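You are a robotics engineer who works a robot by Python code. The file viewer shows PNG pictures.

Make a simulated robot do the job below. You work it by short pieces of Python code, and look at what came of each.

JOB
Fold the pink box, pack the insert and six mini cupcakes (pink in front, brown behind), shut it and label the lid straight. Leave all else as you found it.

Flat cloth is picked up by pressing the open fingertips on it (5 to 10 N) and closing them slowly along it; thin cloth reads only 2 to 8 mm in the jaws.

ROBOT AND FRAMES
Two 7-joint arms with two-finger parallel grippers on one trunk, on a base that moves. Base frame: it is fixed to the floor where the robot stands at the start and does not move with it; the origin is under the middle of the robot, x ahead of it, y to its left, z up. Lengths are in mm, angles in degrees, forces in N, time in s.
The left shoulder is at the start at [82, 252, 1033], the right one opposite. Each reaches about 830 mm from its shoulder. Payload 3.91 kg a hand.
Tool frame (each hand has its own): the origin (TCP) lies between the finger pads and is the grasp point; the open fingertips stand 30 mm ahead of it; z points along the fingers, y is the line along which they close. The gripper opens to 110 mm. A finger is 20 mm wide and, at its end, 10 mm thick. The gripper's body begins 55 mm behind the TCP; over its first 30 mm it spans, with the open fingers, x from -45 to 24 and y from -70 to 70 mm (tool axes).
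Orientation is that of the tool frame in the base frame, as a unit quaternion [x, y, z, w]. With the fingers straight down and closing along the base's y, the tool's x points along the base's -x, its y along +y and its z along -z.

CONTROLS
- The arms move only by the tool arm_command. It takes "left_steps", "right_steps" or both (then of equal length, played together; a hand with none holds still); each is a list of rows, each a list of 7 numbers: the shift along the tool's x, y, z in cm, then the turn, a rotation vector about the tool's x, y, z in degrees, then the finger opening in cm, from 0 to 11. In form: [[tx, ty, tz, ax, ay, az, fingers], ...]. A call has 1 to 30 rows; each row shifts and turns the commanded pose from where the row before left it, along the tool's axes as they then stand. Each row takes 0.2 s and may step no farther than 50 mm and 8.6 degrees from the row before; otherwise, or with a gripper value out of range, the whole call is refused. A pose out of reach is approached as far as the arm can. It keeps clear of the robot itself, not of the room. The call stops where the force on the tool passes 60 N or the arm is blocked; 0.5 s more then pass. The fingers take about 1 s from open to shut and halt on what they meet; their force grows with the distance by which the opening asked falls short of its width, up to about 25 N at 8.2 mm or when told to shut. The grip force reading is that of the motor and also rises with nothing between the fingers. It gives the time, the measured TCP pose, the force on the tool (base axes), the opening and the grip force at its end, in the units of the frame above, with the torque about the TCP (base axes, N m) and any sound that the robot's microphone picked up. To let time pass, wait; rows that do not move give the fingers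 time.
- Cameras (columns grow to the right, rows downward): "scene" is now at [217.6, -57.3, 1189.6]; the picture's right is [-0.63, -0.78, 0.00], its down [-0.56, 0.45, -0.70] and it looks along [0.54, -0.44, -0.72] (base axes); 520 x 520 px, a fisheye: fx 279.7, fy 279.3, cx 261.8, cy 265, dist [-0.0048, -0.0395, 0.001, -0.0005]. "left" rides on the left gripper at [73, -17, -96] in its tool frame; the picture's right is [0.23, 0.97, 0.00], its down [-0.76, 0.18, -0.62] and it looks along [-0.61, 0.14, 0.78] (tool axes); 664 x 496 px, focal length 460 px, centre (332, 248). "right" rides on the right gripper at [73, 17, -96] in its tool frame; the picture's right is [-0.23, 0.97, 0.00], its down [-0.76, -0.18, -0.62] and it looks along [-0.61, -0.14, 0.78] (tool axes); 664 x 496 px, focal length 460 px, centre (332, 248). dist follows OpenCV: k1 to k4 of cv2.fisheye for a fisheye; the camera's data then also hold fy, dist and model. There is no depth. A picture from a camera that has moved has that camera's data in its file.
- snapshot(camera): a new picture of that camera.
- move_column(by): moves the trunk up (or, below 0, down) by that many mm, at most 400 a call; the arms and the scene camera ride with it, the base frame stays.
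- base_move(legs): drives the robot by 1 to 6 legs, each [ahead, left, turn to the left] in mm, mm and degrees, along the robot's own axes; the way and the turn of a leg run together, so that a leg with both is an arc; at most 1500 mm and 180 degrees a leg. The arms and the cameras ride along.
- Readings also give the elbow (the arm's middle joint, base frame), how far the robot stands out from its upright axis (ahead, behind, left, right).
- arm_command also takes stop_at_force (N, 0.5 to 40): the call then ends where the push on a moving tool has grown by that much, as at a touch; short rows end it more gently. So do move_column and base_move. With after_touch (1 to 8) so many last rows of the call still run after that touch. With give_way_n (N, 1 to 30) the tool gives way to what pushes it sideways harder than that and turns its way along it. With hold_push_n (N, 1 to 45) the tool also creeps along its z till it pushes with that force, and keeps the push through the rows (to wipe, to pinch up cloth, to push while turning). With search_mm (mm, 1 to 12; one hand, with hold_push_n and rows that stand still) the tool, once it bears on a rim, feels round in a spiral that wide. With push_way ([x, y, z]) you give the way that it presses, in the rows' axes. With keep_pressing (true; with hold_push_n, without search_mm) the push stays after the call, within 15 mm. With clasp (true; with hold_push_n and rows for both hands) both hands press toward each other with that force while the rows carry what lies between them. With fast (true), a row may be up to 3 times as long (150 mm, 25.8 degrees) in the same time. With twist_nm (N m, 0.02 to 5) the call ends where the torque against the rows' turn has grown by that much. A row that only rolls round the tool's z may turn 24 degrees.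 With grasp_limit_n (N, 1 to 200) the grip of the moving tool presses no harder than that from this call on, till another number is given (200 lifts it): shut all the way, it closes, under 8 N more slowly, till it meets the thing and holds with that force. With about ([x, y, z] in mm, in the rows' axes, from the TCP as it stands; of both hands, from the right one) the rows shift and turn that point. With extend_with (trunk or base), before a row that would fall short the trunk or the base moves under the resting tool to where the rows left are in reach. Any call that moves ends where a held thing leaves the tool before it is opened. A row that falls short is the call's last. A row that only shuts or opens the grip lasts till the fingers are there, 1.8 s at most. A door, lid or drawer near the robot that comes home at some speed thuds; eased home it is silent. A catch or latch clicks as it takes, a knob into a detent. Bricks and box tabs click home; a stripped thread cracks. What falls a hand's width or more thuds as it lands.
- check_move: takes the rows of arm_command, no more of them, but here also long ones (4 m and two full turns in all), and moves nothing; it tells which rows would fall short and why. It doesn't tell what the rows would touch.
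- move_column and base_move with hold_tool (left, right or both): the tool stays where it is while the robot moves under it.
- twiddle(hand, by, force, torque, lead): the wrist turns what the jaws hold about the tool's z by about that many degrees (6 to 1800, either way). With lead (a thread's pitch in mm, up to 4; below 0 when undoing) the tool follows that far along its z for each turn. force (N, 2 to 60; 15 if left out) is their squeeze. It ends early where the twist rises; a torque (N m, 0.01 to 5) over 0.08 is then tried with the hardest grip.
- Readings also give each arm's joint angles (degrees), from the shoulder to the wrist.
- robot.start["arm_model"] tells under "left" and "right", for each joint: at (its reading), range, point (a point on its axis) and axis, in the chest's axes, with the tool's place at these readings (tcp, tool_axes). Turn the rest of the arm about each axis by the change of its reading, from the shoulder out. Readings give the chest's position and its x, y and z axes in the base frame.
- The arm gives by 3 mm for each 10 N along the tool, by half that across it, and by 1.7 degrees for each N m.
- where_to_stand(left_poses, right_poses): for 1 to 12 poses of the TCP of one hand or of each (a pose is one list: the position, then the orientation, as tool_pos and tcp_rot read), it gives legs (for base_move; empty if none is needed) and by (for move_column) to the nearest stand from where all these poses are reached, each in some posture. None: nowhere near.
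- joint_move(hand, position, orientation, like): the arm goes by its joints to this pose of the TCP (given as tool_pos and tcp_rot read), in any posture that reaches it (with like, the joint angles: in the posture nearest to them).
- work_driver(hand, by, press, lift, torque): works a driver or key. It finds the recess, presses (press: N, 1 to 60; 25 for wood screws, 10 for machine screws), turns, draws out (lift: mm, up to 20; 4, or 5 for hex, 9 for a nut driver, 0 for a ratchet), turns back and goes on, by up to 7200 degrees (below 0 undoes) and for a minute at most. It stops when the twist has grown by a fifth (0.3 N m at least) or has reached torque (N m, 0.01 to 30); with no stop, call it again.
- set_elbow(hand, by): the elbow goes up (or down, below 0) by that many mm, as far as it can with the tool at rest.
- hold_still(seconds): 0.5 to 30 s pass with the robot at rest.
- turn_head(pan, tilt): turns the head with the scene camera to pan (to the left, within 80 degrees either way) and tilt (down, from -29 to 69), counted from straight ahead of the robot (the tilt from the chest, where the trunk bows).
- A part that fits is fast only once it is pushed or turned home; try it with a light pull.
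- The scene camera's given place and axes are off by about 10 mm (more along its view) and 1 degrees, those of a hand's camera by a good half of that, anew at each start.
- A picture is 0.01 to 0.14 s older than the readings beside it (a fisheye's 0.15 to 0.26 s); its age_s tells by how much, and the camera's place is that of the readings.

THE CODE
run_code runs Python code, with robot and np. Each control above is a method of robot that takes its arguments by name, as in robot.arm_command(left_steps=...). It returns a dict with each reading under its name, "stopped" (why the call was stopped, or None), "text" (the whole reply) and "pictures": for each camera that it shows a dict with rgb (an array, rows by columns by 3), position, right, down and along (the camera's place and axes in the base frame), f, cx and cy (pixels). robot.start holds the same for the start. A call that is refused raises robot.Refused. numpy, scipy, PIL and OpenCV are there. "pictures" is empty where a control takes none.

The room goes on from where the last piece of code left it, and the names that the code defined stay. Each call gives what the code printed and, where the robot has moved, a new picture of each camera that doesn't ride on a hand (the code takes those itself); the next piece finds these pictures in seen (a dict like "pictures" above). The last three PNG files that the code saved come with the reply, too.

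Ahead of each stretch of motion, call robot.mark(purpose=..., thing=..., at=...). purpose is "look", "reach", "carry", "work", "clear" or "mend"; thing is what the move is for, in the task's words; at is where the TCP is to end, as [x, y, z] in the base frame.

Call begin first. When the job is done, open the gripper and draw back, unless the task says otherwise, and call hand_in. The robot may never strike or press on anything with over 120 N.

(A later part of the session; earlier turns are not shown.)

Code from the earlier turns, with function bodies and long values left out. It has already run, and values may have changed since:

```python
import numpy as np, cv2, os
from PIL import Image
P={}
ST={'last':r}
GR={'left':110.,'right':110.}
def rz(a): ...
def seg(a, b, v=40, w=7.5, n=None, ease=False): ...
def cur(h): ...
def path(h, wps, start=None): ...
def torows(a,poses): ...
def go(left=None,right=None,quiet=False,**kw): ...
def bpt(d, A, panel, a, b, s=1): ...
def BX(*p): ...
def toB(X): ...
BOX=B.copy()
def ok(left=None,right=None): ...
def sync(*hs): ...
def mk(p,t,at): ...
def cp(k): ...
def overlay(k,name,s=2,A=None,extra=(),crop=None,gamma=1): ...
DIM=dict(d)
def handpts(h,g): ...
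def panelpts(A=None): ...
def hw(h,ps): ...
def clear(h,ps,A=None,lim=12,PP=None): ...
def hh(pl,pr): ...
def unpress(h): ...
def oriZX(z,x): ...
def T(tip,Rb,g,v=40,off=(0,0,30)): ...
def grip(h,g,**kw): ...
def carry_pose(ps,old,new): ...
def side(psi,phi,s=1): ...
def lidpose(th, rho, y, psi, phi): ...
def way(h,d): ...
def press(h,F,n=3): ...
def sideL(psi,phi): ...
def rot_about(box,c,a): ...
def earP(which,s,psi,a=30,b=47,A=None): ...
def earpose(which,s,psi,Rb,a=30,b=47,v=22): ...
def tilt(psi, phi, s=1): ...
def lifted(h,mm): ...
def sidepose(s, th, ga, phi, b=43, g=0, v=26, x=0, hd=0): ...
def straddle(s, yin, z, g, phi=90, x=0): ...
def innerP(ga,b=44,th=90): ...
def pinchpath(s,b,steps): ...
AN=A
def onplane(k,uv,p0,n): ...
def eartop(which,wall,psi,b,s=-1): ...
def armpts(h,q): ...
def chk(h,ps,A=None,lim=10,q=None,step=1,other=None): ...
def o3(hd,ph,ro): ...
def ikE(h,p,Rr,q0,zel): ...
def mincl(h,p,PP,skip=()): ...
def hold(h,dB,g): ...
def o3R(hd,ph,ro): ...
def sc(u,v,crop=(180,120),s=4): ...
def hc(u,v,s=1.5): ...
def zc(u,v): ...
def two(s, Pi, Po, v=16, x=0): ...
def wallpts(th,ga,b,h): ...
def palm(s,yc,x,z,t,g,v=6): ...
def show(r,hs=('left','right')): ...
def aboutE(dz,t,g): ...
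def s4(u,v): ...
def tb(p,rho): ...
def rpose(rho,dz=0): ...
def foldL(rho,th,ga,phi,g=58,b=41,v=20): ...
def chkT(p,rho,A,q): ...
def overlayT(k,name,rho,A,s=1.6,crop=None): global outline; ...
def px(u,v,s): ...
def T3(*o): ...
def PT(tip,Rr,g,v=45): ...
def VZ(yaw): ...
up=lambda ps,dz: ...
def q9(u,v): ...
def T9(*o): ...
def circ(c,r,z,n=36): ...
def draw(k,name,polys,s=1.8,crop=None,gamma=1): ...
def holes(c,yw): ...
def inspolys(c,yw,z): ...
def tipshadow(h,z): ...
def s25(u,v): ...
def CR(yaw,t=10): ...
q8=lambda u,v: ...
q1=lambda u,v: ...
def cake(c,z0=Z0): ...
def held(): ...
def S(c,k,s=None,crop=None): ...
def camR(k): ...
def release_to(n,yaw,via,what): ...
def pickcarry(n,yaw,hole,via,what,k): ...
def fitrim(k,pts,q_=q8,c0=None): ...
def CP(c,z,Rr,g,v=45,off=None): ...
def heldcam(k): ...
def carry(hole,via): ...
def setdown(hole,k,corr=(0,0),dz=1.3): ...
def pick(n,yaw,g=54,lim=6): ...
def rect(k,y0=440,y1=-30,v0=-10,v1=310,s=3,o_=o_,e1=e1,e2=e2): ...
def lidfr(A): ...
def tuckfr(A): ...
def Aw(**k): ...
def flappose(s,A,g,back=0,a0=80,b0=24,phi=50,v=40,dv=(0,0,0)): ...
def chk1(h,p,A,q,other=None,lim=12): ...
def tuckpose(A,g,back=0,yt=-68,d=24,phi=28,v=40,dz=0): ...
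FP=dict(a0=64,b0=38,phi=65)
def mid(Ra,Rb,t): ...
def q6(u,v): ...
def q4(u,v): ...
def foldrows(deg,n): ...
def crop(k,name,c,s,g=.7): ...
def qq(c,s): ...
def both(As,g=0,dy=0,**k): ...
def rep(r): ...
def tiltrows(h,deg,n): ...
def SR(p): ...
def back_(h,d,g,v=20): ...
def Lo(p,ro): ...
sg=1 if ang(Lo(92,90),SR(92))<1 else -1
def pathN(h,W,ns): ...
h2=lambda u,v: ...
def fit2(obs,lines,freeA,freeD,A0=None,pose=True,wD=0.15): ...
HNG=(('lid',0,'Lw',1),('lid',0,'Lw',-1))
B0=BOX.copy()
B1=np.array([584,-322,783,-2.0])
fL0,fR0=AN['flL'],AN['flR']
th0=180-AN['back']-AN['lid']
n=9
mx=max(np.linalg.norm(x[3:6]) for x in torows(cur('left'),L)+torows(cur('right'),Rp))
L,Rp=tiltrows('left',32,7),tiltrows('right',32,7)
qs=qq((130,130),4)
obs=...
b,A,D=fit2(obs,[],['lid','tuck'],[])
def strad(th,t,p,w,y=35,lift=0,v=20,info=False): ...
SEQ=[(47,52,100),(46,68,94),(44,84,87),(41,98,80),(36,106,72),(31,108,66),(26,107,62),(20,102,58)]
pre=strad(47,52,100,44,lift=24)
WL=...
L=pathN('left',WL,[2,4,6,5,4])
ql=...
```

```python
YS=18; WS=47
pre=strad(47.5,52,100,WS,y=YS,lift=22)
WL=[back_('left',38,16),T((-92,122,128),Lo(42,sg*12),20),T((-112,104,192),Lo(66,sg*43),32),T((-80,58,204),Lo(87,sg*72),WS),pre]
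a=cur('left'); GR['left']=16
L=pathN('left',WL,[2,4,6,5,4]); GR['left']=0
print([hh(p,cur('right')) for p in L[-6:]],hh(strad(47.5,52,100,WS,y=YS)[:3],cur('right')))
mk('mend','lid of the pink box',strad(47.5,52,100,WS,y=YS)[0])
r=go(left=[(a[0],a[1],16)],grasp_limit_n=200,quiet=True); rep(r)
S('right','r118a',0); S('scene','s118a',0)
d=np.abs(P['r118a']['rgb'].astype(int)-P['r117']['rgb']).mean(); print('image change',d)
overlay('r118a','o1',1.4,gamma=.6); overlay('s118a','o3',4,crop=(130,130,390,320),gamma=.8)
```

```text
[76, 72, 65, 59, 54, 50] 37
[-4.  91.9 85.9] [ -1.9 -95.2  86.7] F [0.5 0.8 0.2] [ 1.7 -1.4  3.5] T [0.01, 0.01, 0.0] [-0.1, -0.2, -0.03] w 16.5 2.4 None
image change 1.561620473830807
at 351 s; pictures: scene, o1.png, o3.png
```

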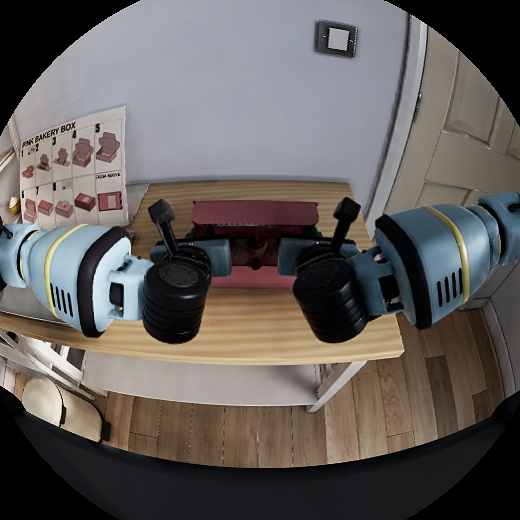

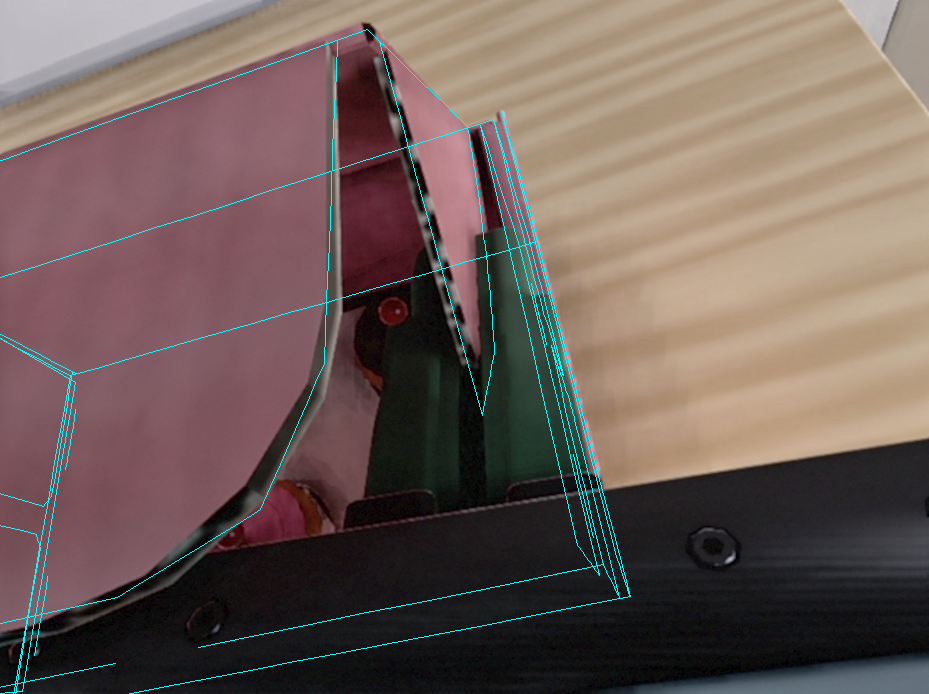

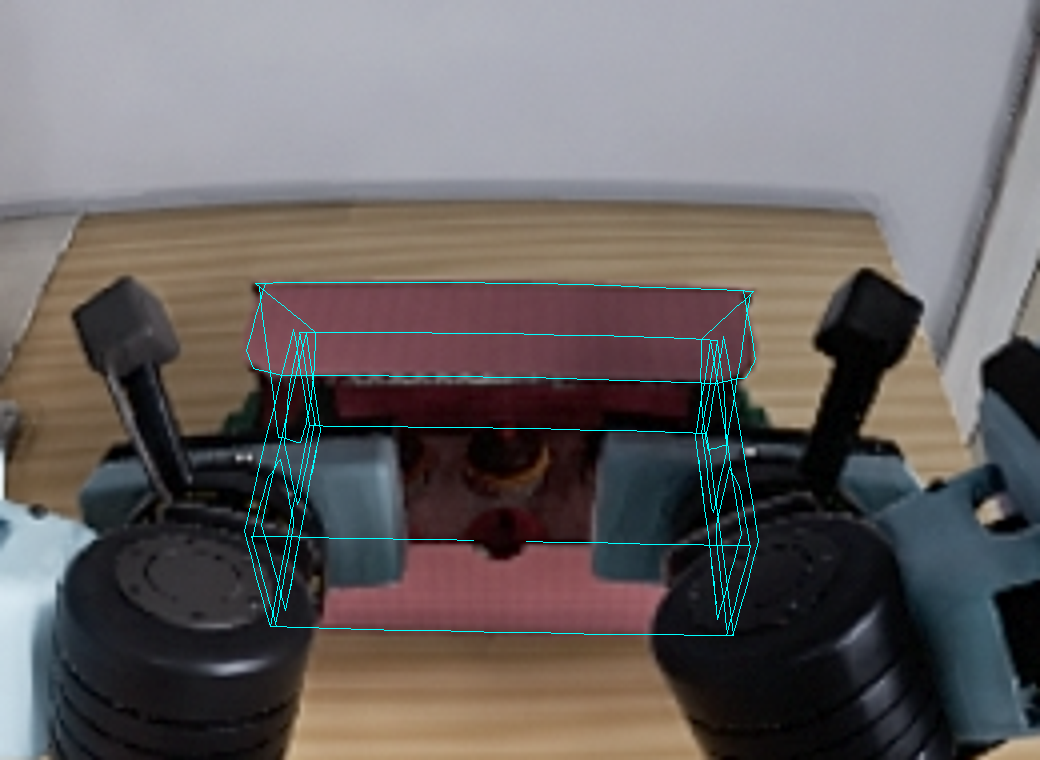

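```python
if ok(left=L):
    r=go(left=L,quiet=True); rep(r); print(toB(L[-1][0]+L[-1][1].apply([0,0,30])),r['left_joint angles'])
    S('right','r118',0); S('scene','s118',0); S('left','l118',0)
    overlay('r118','o1',1.4,gamma=.6); overlay('l118','o2',1.8,gamma=.6); overlay('s118','o3',4,crop=(130,130,390,320),gamma=.8)
```

```text
[-27.7  18.7 177.4] [ -2.7 -95.4  87.7] F [-0.4 -1.   0. ] [-0.1 -1.5  3.8] T [-0.02, -0.02, 0.02] [0.04, -0.23, 0.1] w 46.9 2.4 None
[-29.5  18.  178.3] [138.0, 5.2, -88.9, 58.3, -70.3, 105.9, -34.5]
at 356 s; pictures: scene, o1.png, o2.png, o3.png
```

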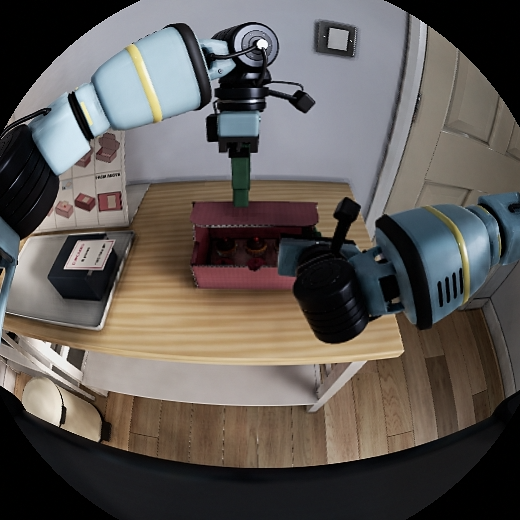

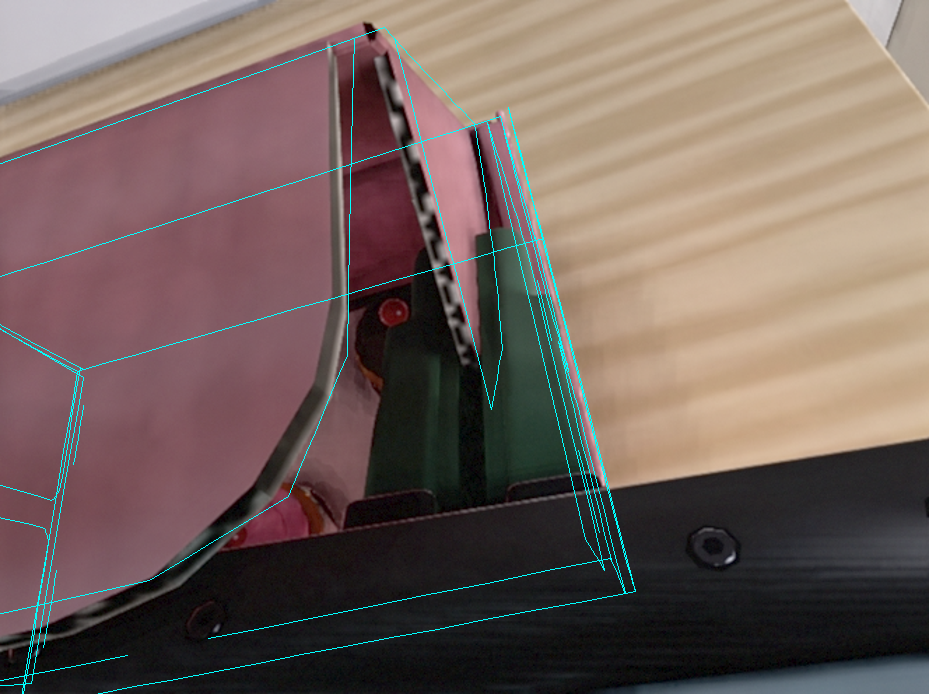

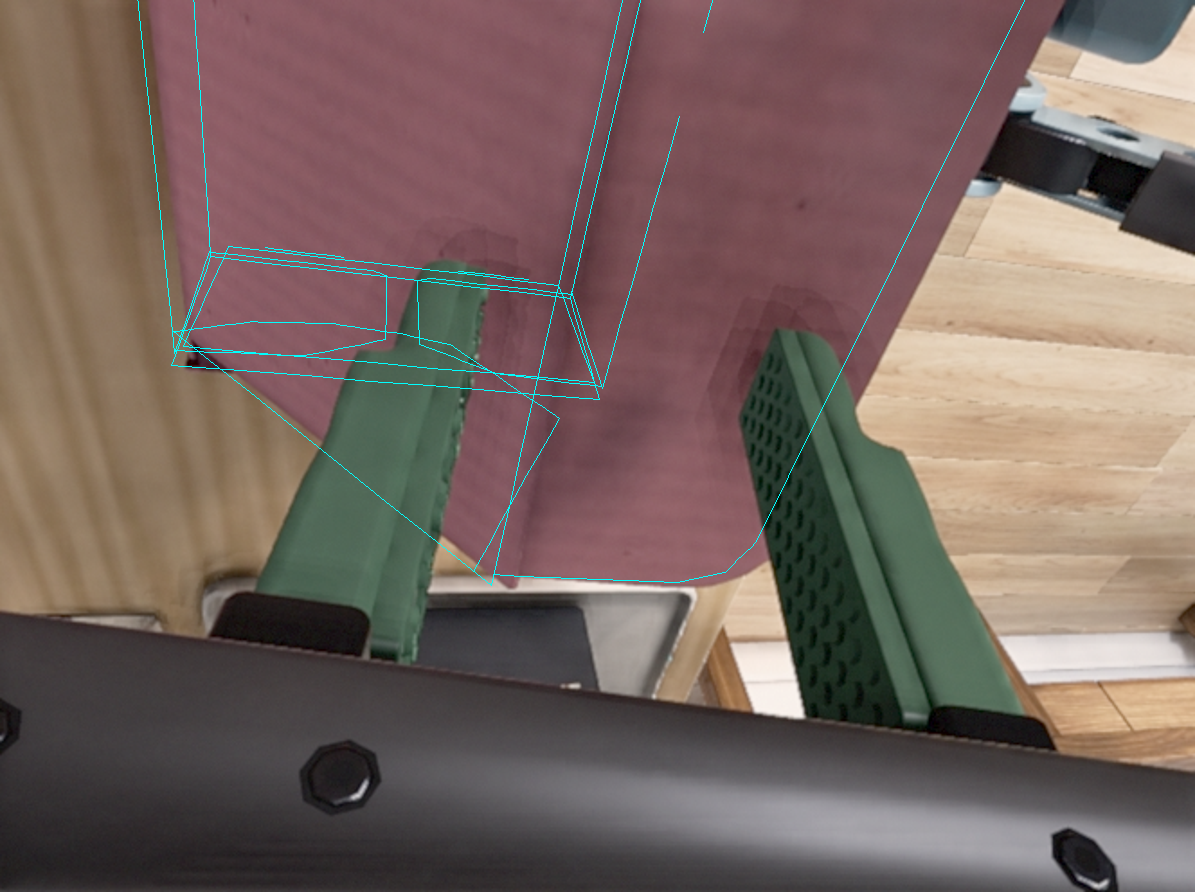

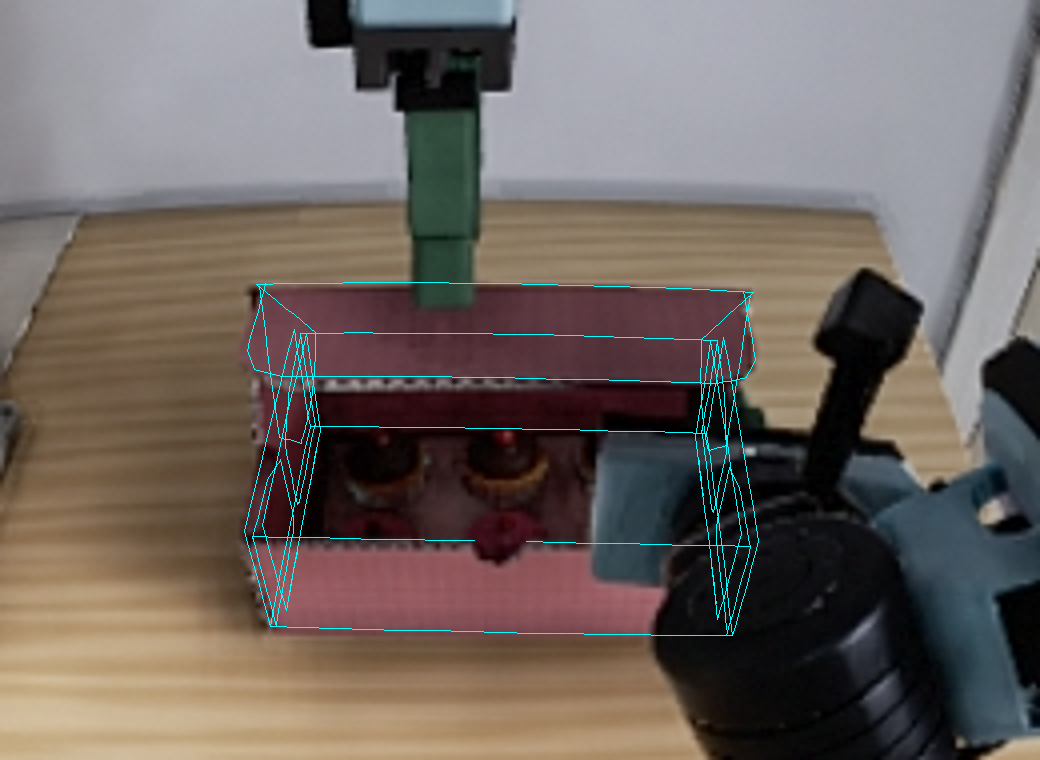

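```python
h18=lambda u,v:px(u,v,1.8)
obs=[('s118',qs(252,289),'lid','Ld','Lw',1),('s118',qs(752,292),'lid','Ld','Lw',-1),('s118',qs(498,384),'tuck',60,0,1),('s118',qs(498,546),'front','Hf',0,1),('s118',qs(245,541),'out','-Do','Ho',1),('s118',qs(269,630),'out','-Do',0,1),
     ('r118',px(501,112,1.4),'out','Do','Ho',-1),('r118',px(369,29,1.4),'lid','Ld','Lw',-1),('l118',h18(514,587),'lid','Ld','Lw',1),('l118',h18(186,362),'out','Do','Ho',1)]
CRE=(('lid','Ld','Lw',1),('lid','Ld','Lw',-1)); TT=(('tuck',60,75,1),('tuck',60,75,-1))
lines=[('l118',h18(648,10),*CRE),('l118',h18(575,340),*CRE),('l118',h18(1060,10),*TT),('l118',h18(900,320),*TT),('l118',h18(152,10),*HNG),('l118',h18(182,320),*HNG)]
b,A,D=fit2(obs,lines,['lid','tuck'],[])
BOX[[0,1,3]]=b; AN.update(A); AN['flL']=88; th=180-A['back']-A['lid']
sync('left'); tgt=strad(th+0.3,53,100,WS,y=YS,info=True)
ps=path('left',[strad(th+0.3,53,100,WS,y=YS,lift=10,v=12),(*tgt[:3],5)])
r=go(left=ps,quiet=True); rep(r)
S('right','r119',0); S('scene','s119',0); S('left','l119',0); A=Aw(tuck=53)
overlay('r119','o1',1.4,A=A,gamma=.6); overlay('l119','o2',1.8,A=A,gamma=.6); overlay('s119','o3',4,A=A,crop=(130,130,390,320),gamma=.8)
```

```text
pose [ 581.7 -316.7   -2.1] {'lid': 41.2, 'tuck': 38.7} th 48.3 res [-0.4 -0.  -0.3  0.2 -0.1 -6.1  0.4  0.5 -1.3 -0.3 -0.3  1.8  0.4  0.9
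  4.2  2.8 -3.1  1.7  2.7  5.7  5.7  5.9  1.   0.1 -2.  -3.7]
(np.float64(48.556391502956984), 53, 100) M [-31.9 158.2] d1 14 d2 36 tucktip [-79. 159.]
[-32.1  17.  159. ] [ -0.7 -96.7  87.5] F [0.6 0.2 1.9] [-0.5 -0.4  2.5] T [0.01, 0.0, -0.01] [0.0, -0.32, 0.09] w 47.2 2.4 None
at 357 s; pictures: scene, o1.png, o2.png, o3.png
```

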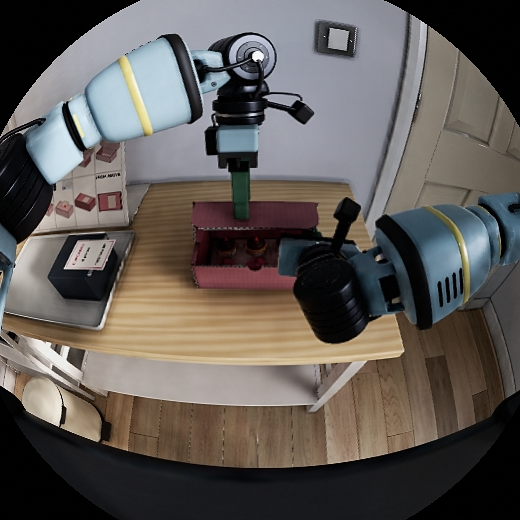

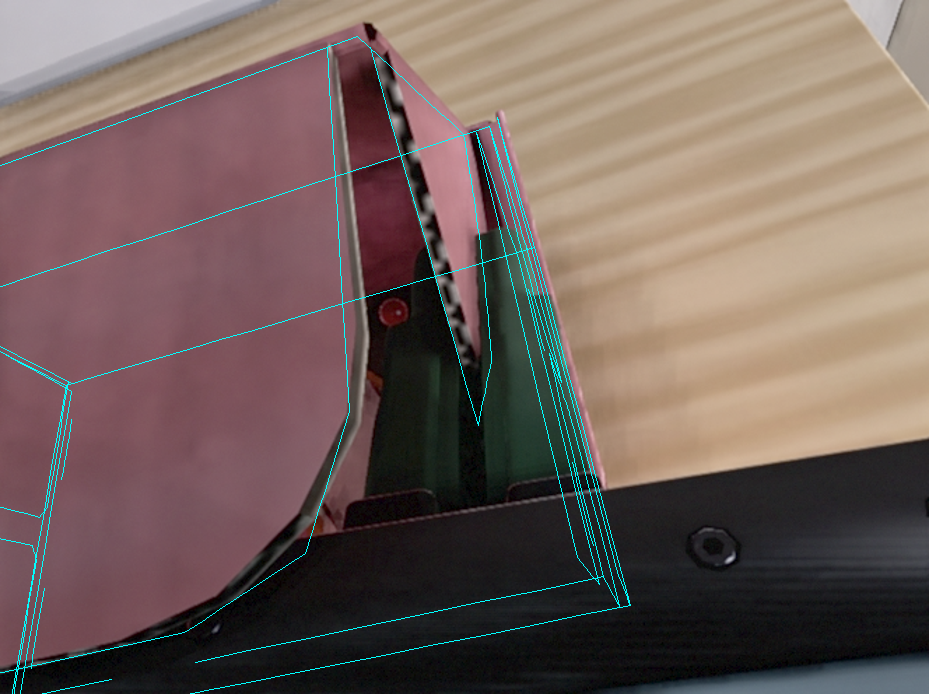

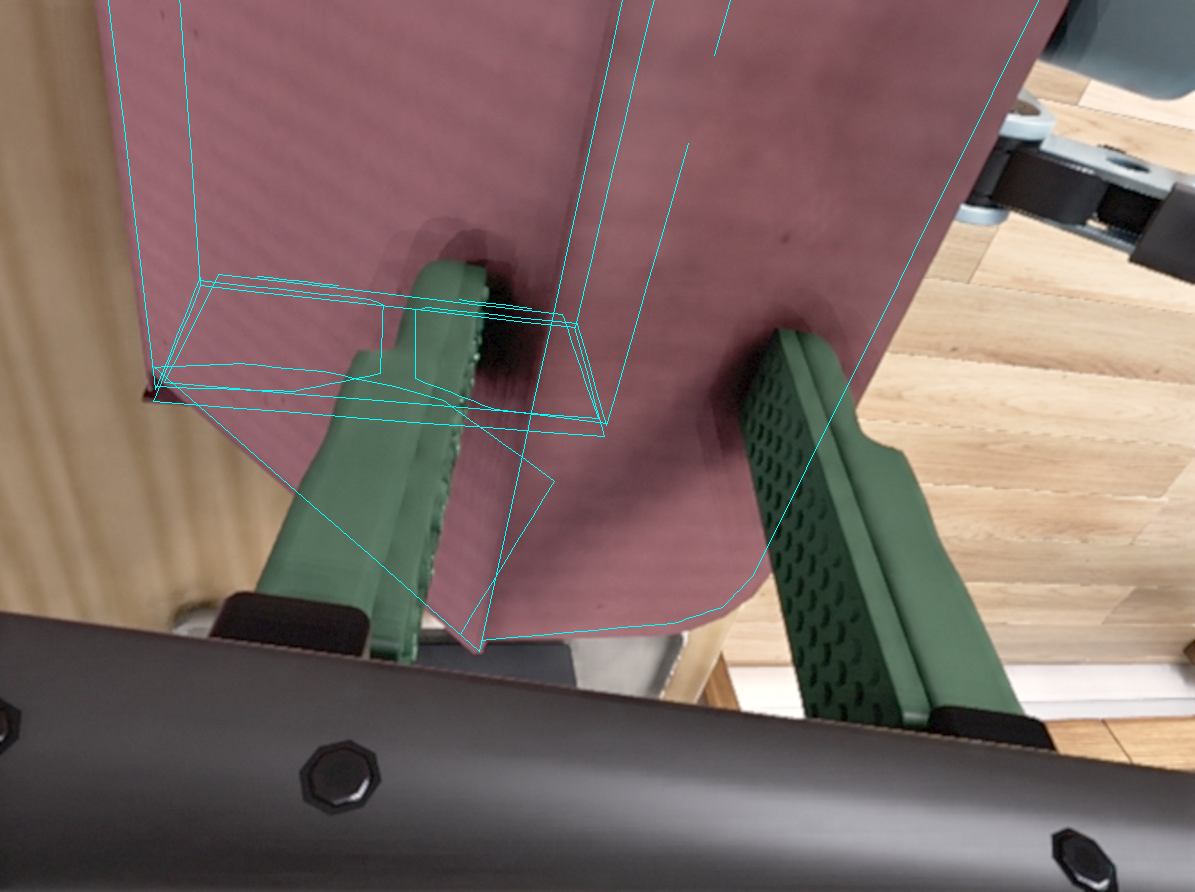

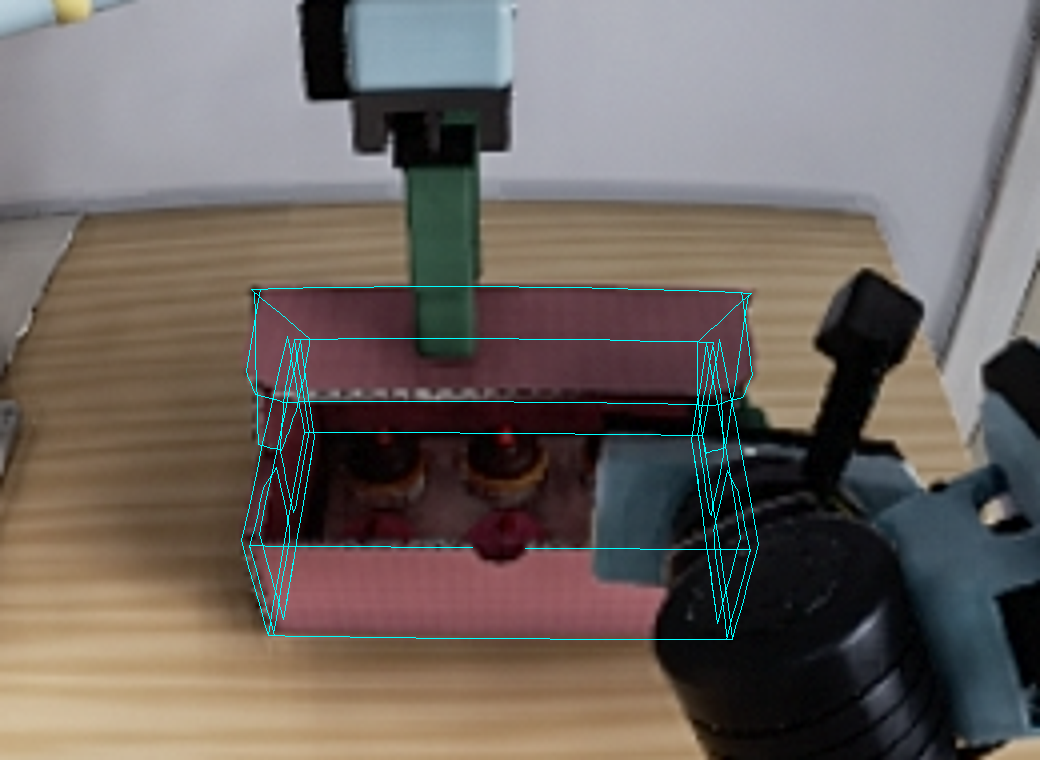

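```python
sync('right'); b_=cur('right'); a=cur('left')
r=go(right=[(b_[0],b_[1],16)],left=[(a[0]+[0,0,-2.0],a[1],WS)],grasp_limit_n=200,quiet=True); rep(r)
S('right','r120',0); S('scene','s120',0); S('left','l120',0); A=Aw(tuck=53)
overlay('r120','o1',1.4,A=A,gamma=.6); overlay('l120','o2',1.4,A=A,gamma=.6); overlay('s120','o3',4,A=A,crop=(130,130,390,320),gamma=.8)
```

```text
[-33.6  17.4 156.9] [  0.4 -96.5  86.2] F [-0.3 -0.2  2.9] [0.9 0.2 0.1] T [0.02, -0.02, 0.03] [-0.03, -0.02, 0.0] w 47.3 16.3 None
at 358 s; pictures: scene, o1.png, o2.png, o3.png
```

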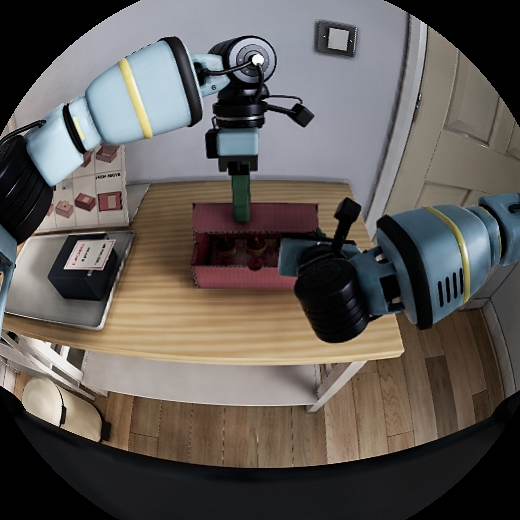

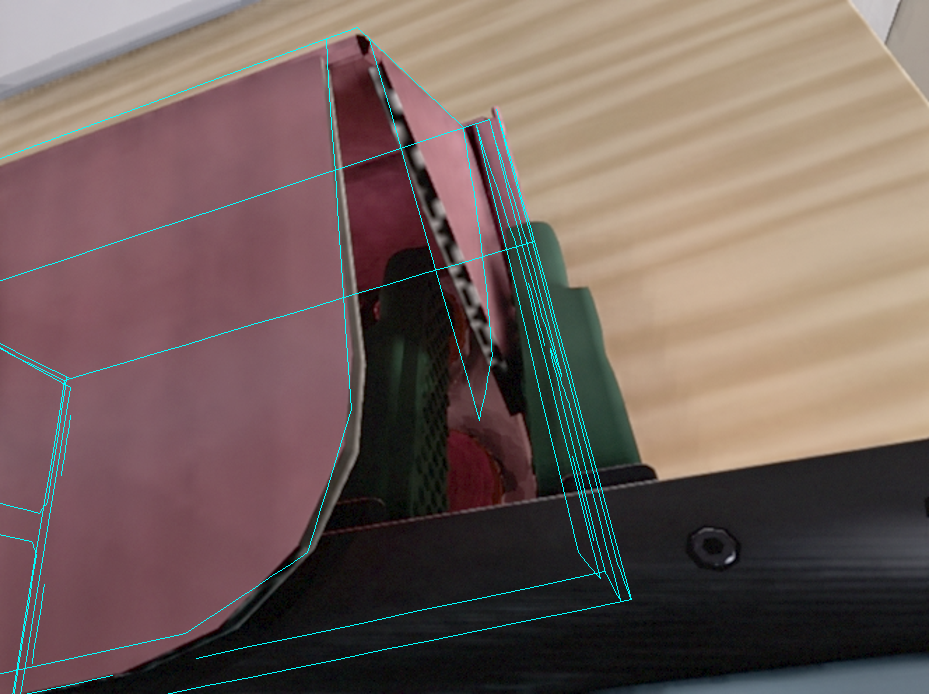

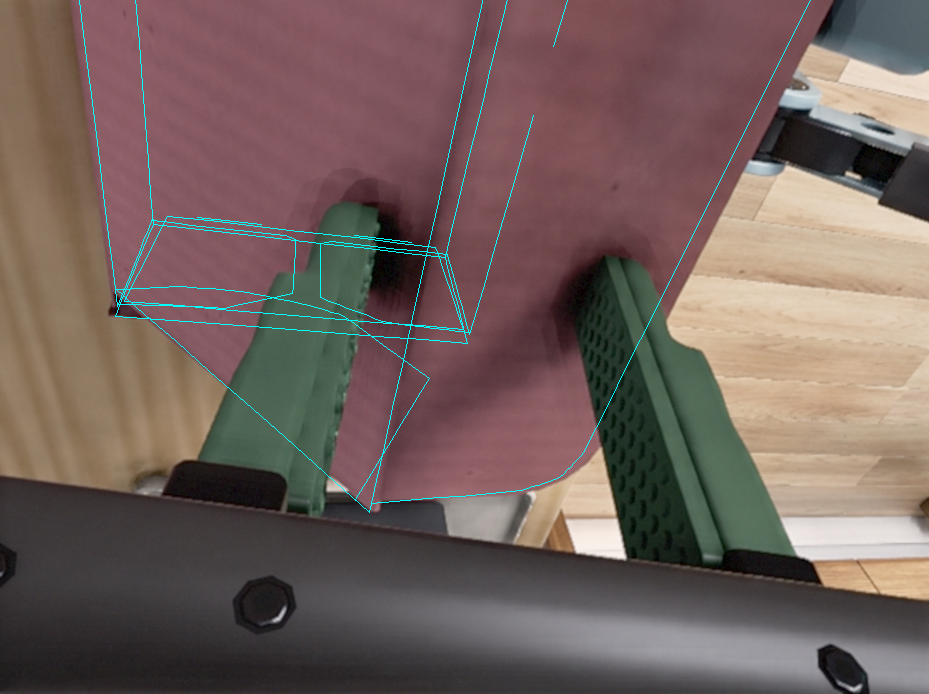

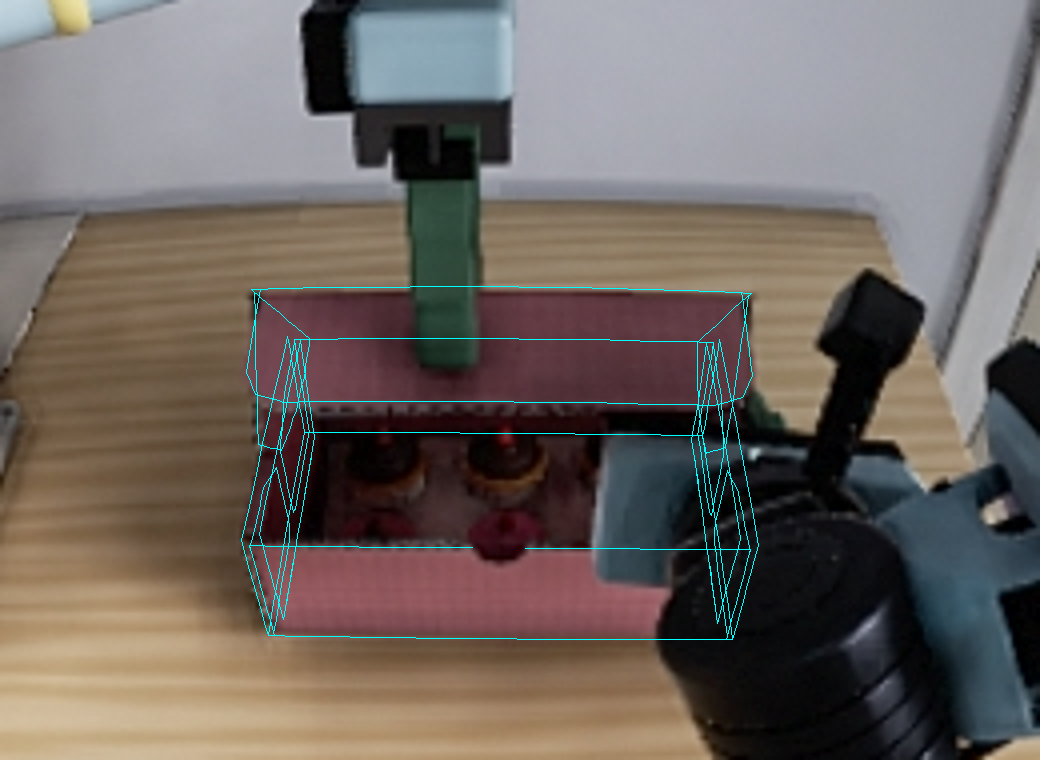

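```python
AN.update(Aw(th=47.6,tuck=54,fl=88))
WR=[back_('right',60,16),T((-60,-150,110),side(68,36),10),T((18,-172,88),side(30,49),0),T((98,-136,62),side(4,44),0),T((94,-66,30),side(0,40),0)]
Rp=pathN('right',WR,[3,4,6,5,4]); mx=max(np.linalg.norm(x[3:6]) for x in torows(cur('right'),Rp)); print(mx)
print([{k:v for k,v in clear('right',p,lim=10).items() if k!='zmin'} for p in Rp]); print([hh(cur('left'),p) for p in Rp])
if mx<8.55 and ok(right=Rp):
    mk('reach','pink box',Rp[-1][0])
    r=go(right=Rp,quiet=True); rep(r); print(r['right_joint angles'])
    S('right','r121',0); S('scene','s121',0); S('left','l121',0)
    overlay('r121','o1',1.6,gamma=.6); overlay('l121','o2',1.4,gamma=.6); overlay('s121','o3',4,crop=(130,130,390,320),gamma=.8)
```

```text
7.276900866487319
[{'fing-flR': 4, 'body-tuckR': 4}, {'fing-flR': 4}, {}, {}, {}, {}, {}, {}, {}, {}, {}, {}, {}, {}, {}, {}, {}, {}, {}, {}, {}, {}]
[39, 49, 64, 79, 96, 113, 117, 106, 96, 89, 86, 86, 90, 90, 90, 92, 97, 105, 100, 97, 95, 94]
[-33.2  17.1 155.4] [ 93.9 -66.   28.4] F [1.1 0.  2. ] [-0.4 -0.3  0.5] T [-0.02, -0.03, 0.04] [-0.01, -0.01, -0.02] w 46.9 0.0 None
[117.5, 20.7, -92.9, 48.6, -42.3, 64.1, -76.7]
at 363 s; pictures: scene, o1.png, o2.png, o3.png
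```

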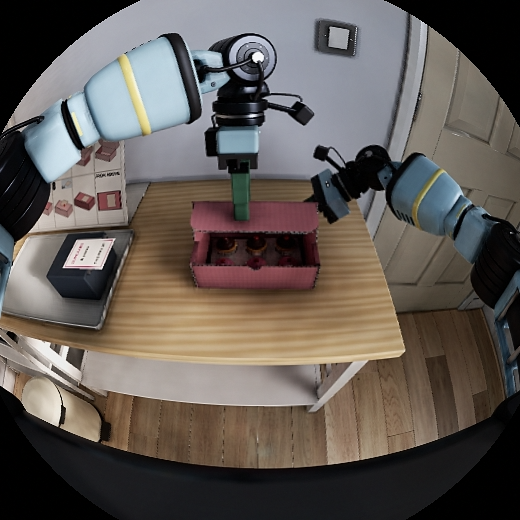

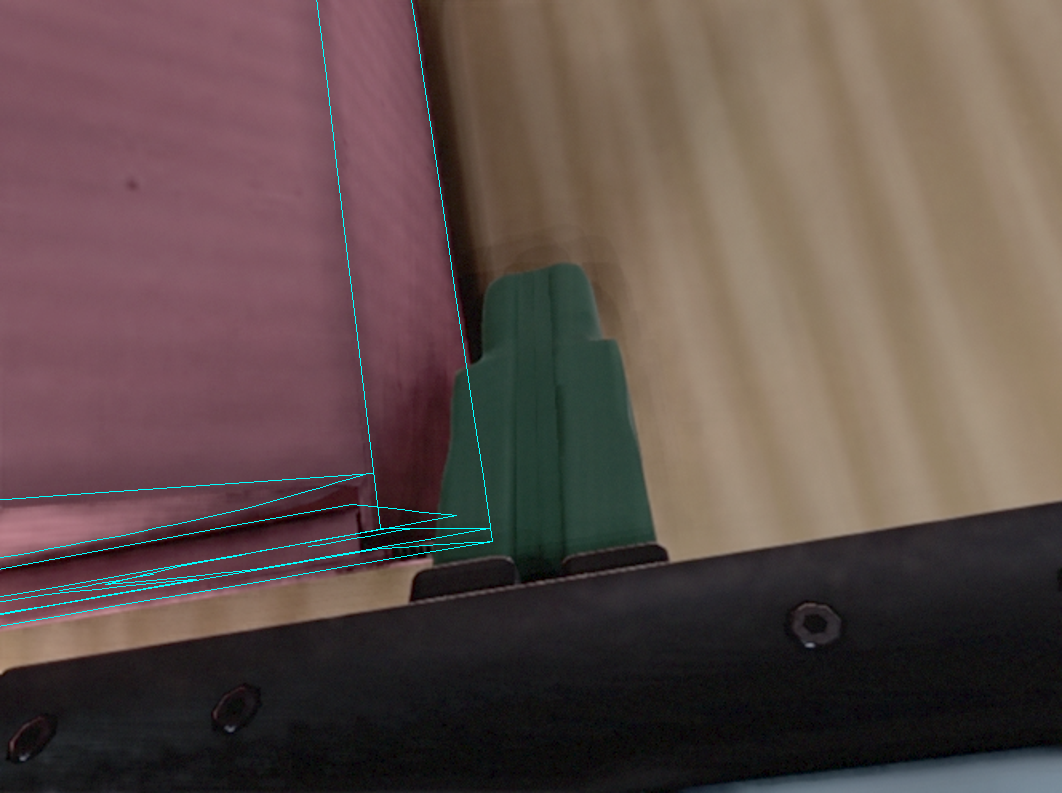

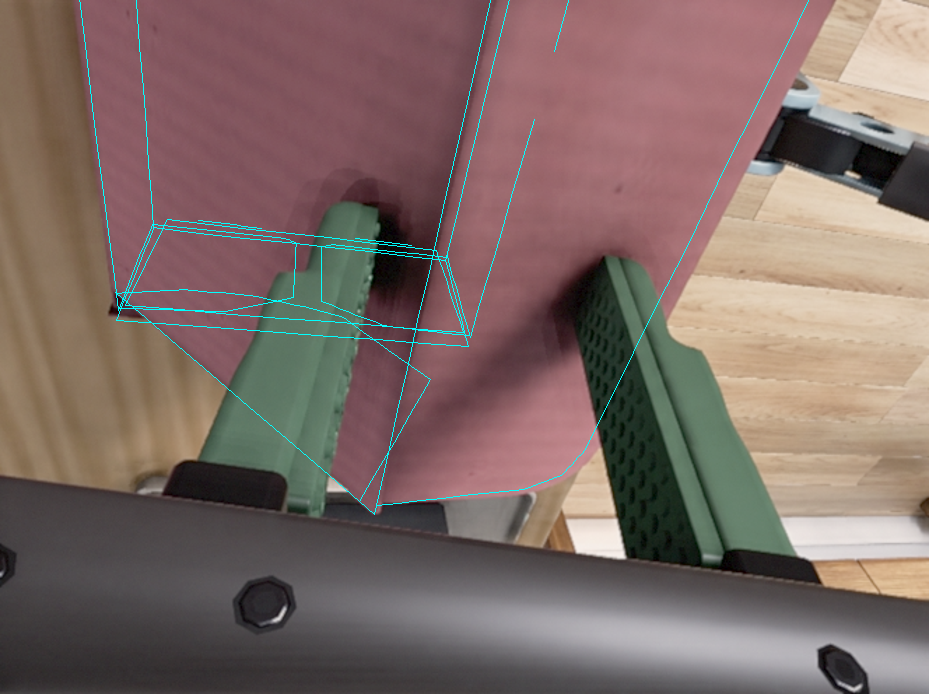

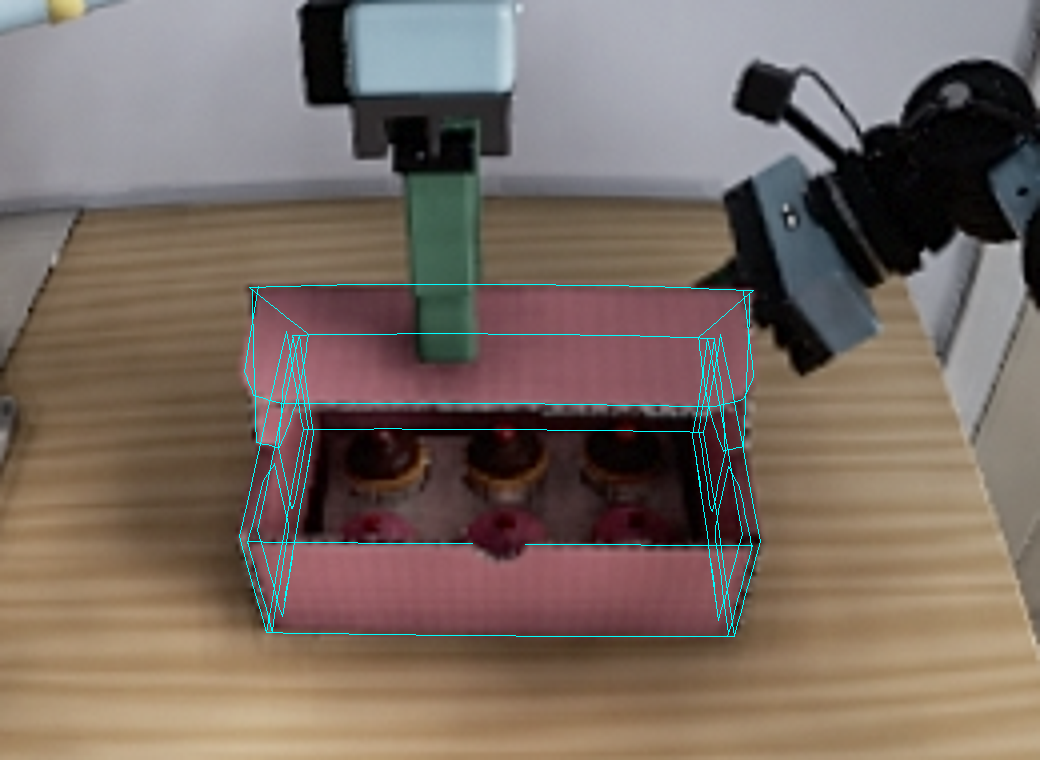

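```python
DIM['Lt']=62
SEQ=[(46.5,66,95),(45,78,90),(43,90,84),(40.5,100,78),(37,106,72),(33.5,108,68)]
L=[strad(*s_,WS,y=YS,info=True)[:3] for s_ in SEQ]
L=sum([seg(a_,b_,n=2) for a_,b_ in zip([cur('left')]+L[:-1],L)],[])
e=T((83.5,-64,29),side(0,40),0)[:3]; Rp=seg(cur('right'),e,n=3)+[e]*(len(L)-3)
if ok(left=L,right=Rp):
    mk('work','lid of the pink box',L[-1][0])
    r=go(left=L,right=Rp,quiet=True); rep(r); print(toB(L[-1][0]+L[-1][1].apply([0,0,30])))
    AN.update(Aw(th=33.5,tuck=108))
    S('right','r122',0); S('scene','s122',0); S('left','l122',0)
    overlay('r122','o1',1.4,gamma=.6); overlay('l122','o2',1.8,gamma=.6); overlay('s122','o3',5,crop=(160,160,360,320),gamma=.8)
```

```text
(46.5, 66, 95) M [-30.9 148.8] d1 20 d2 33 tucktip [-79. 140.]
(45, 78, 90) M [-29.8 141.5] d1 25 d2 33 tucktip [-75. 125.]
(43, 90, 84) M [-29.  133.5] d1 29 d2 34 tucktip [-69. 111.]
(40.5, 100, 78) M [-28.5 125.2] d1 33 d2 36 tucktip [-62.  99.]
(37, 106, 72) M [-29.6 116.7] d1 36 d2 38 tucktip [-58.  88.]
(33.5, 108, 68) M [-31.4 109.9] d1 37 d2 39 tucktip [-57.  80.]
[-33.5  16.8 110.6] [ 84.  -64.6  27.8] F [-3.4  2.4  2.6] [ 1.1  0.2 -0.2] T [0.06, 0.14, -0.06] [0.02, 0.02, 0.05] w 47.3 0.0 None
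[-31.4  18.  109.9]
at 365 s; pictures: scene, o1.png, o2.png, o3.png
```

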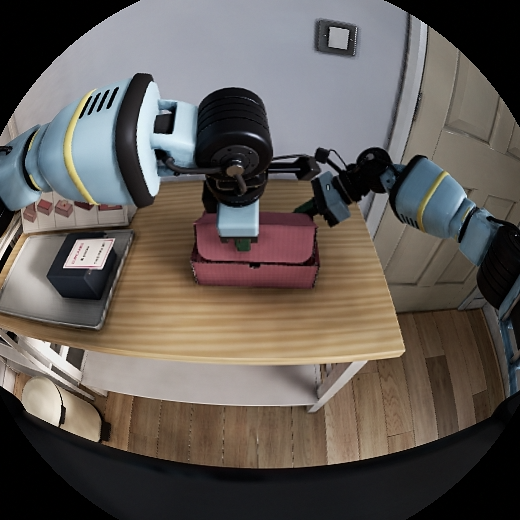

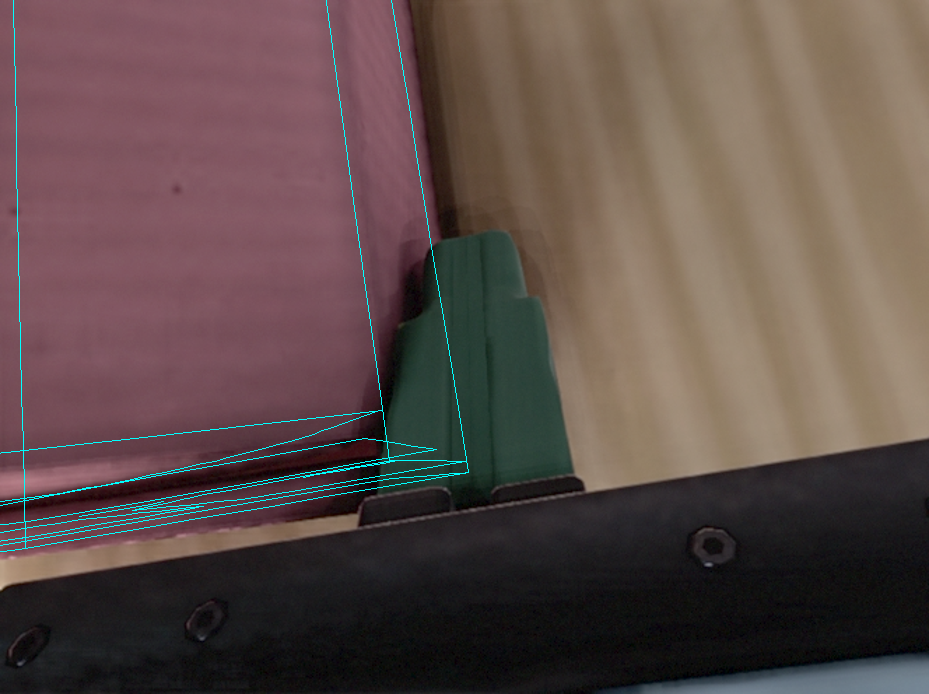

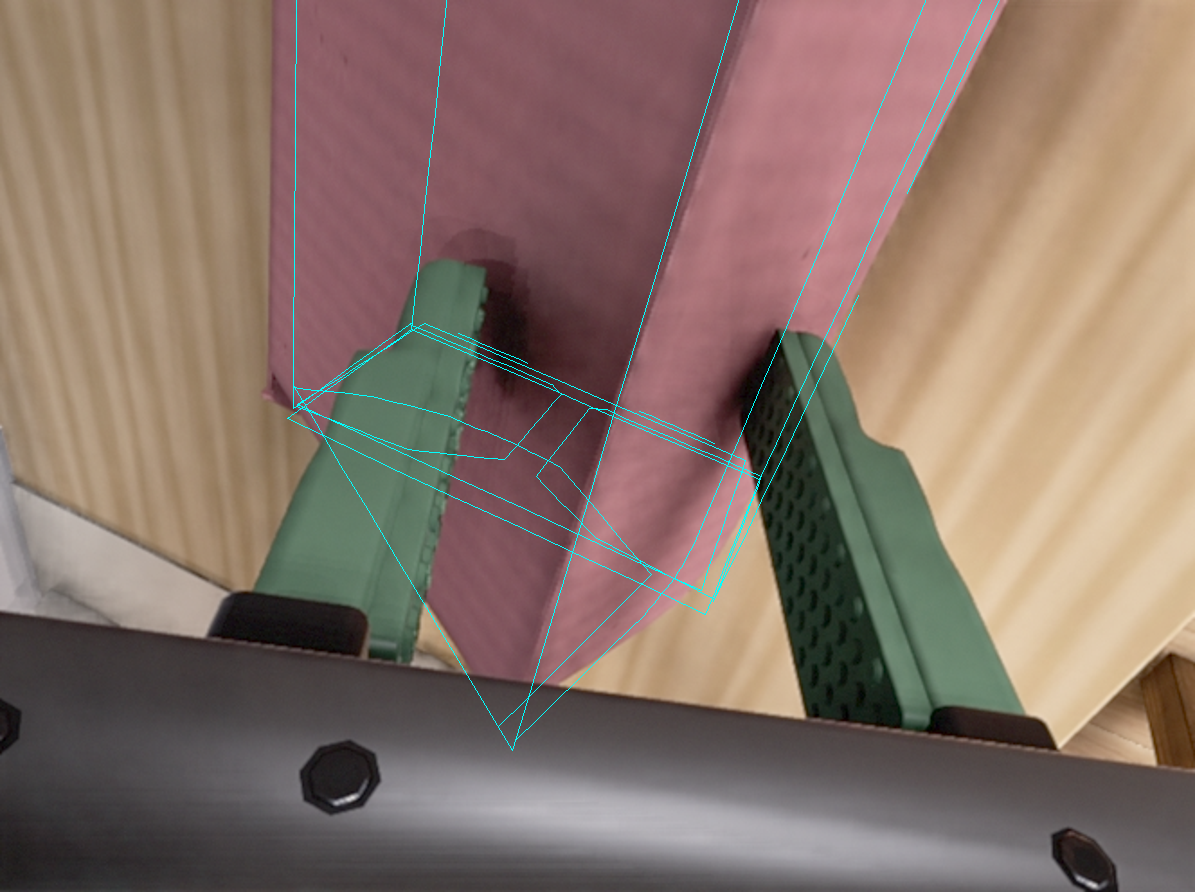

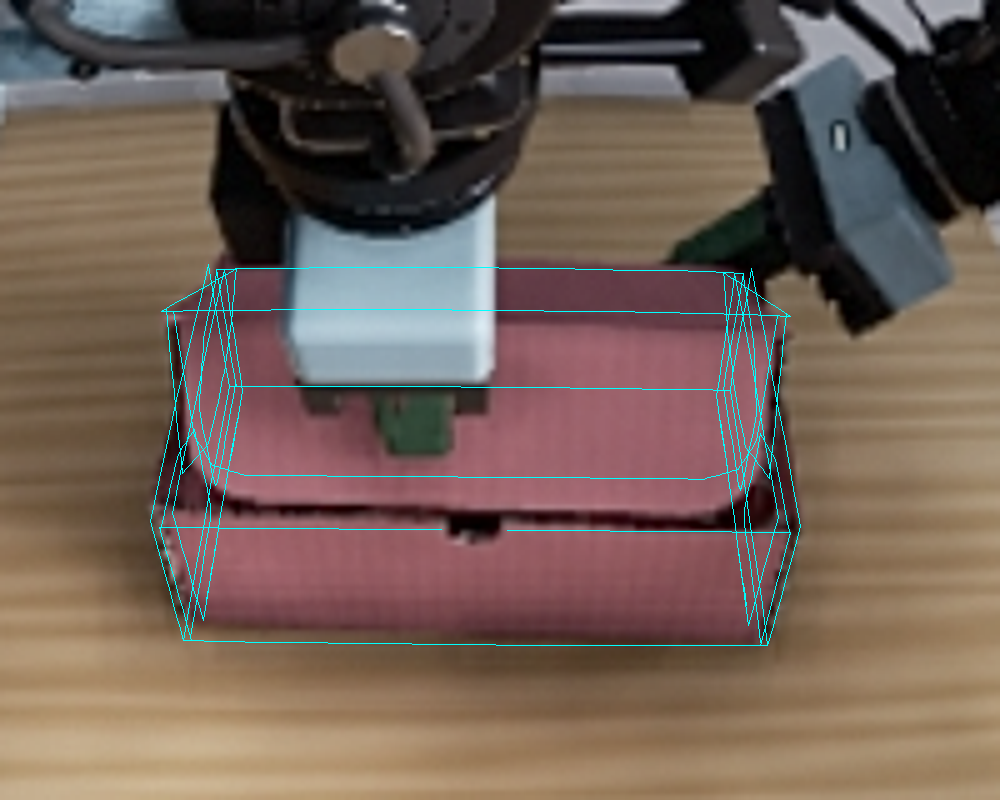

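```python
S('scene','s122b',0)
avg=(P['s122']['rgb'].astype(float)+P['s122b']['rgb'])/2
im=Image.fromarray((255*(avg/255)**.65).astype(np.uint8)).crop((180,200,330,300)).resize((1350,900),Image.BICUBIC); im.save('o1.png')
crop('l122','o2',(120,0,600,400),2.6,.75); crop('r122','o3',(0,0,450,420),2.2,.55)
```

```text
at 365 s; pictures: o1.png, o2.png, o3.png
```

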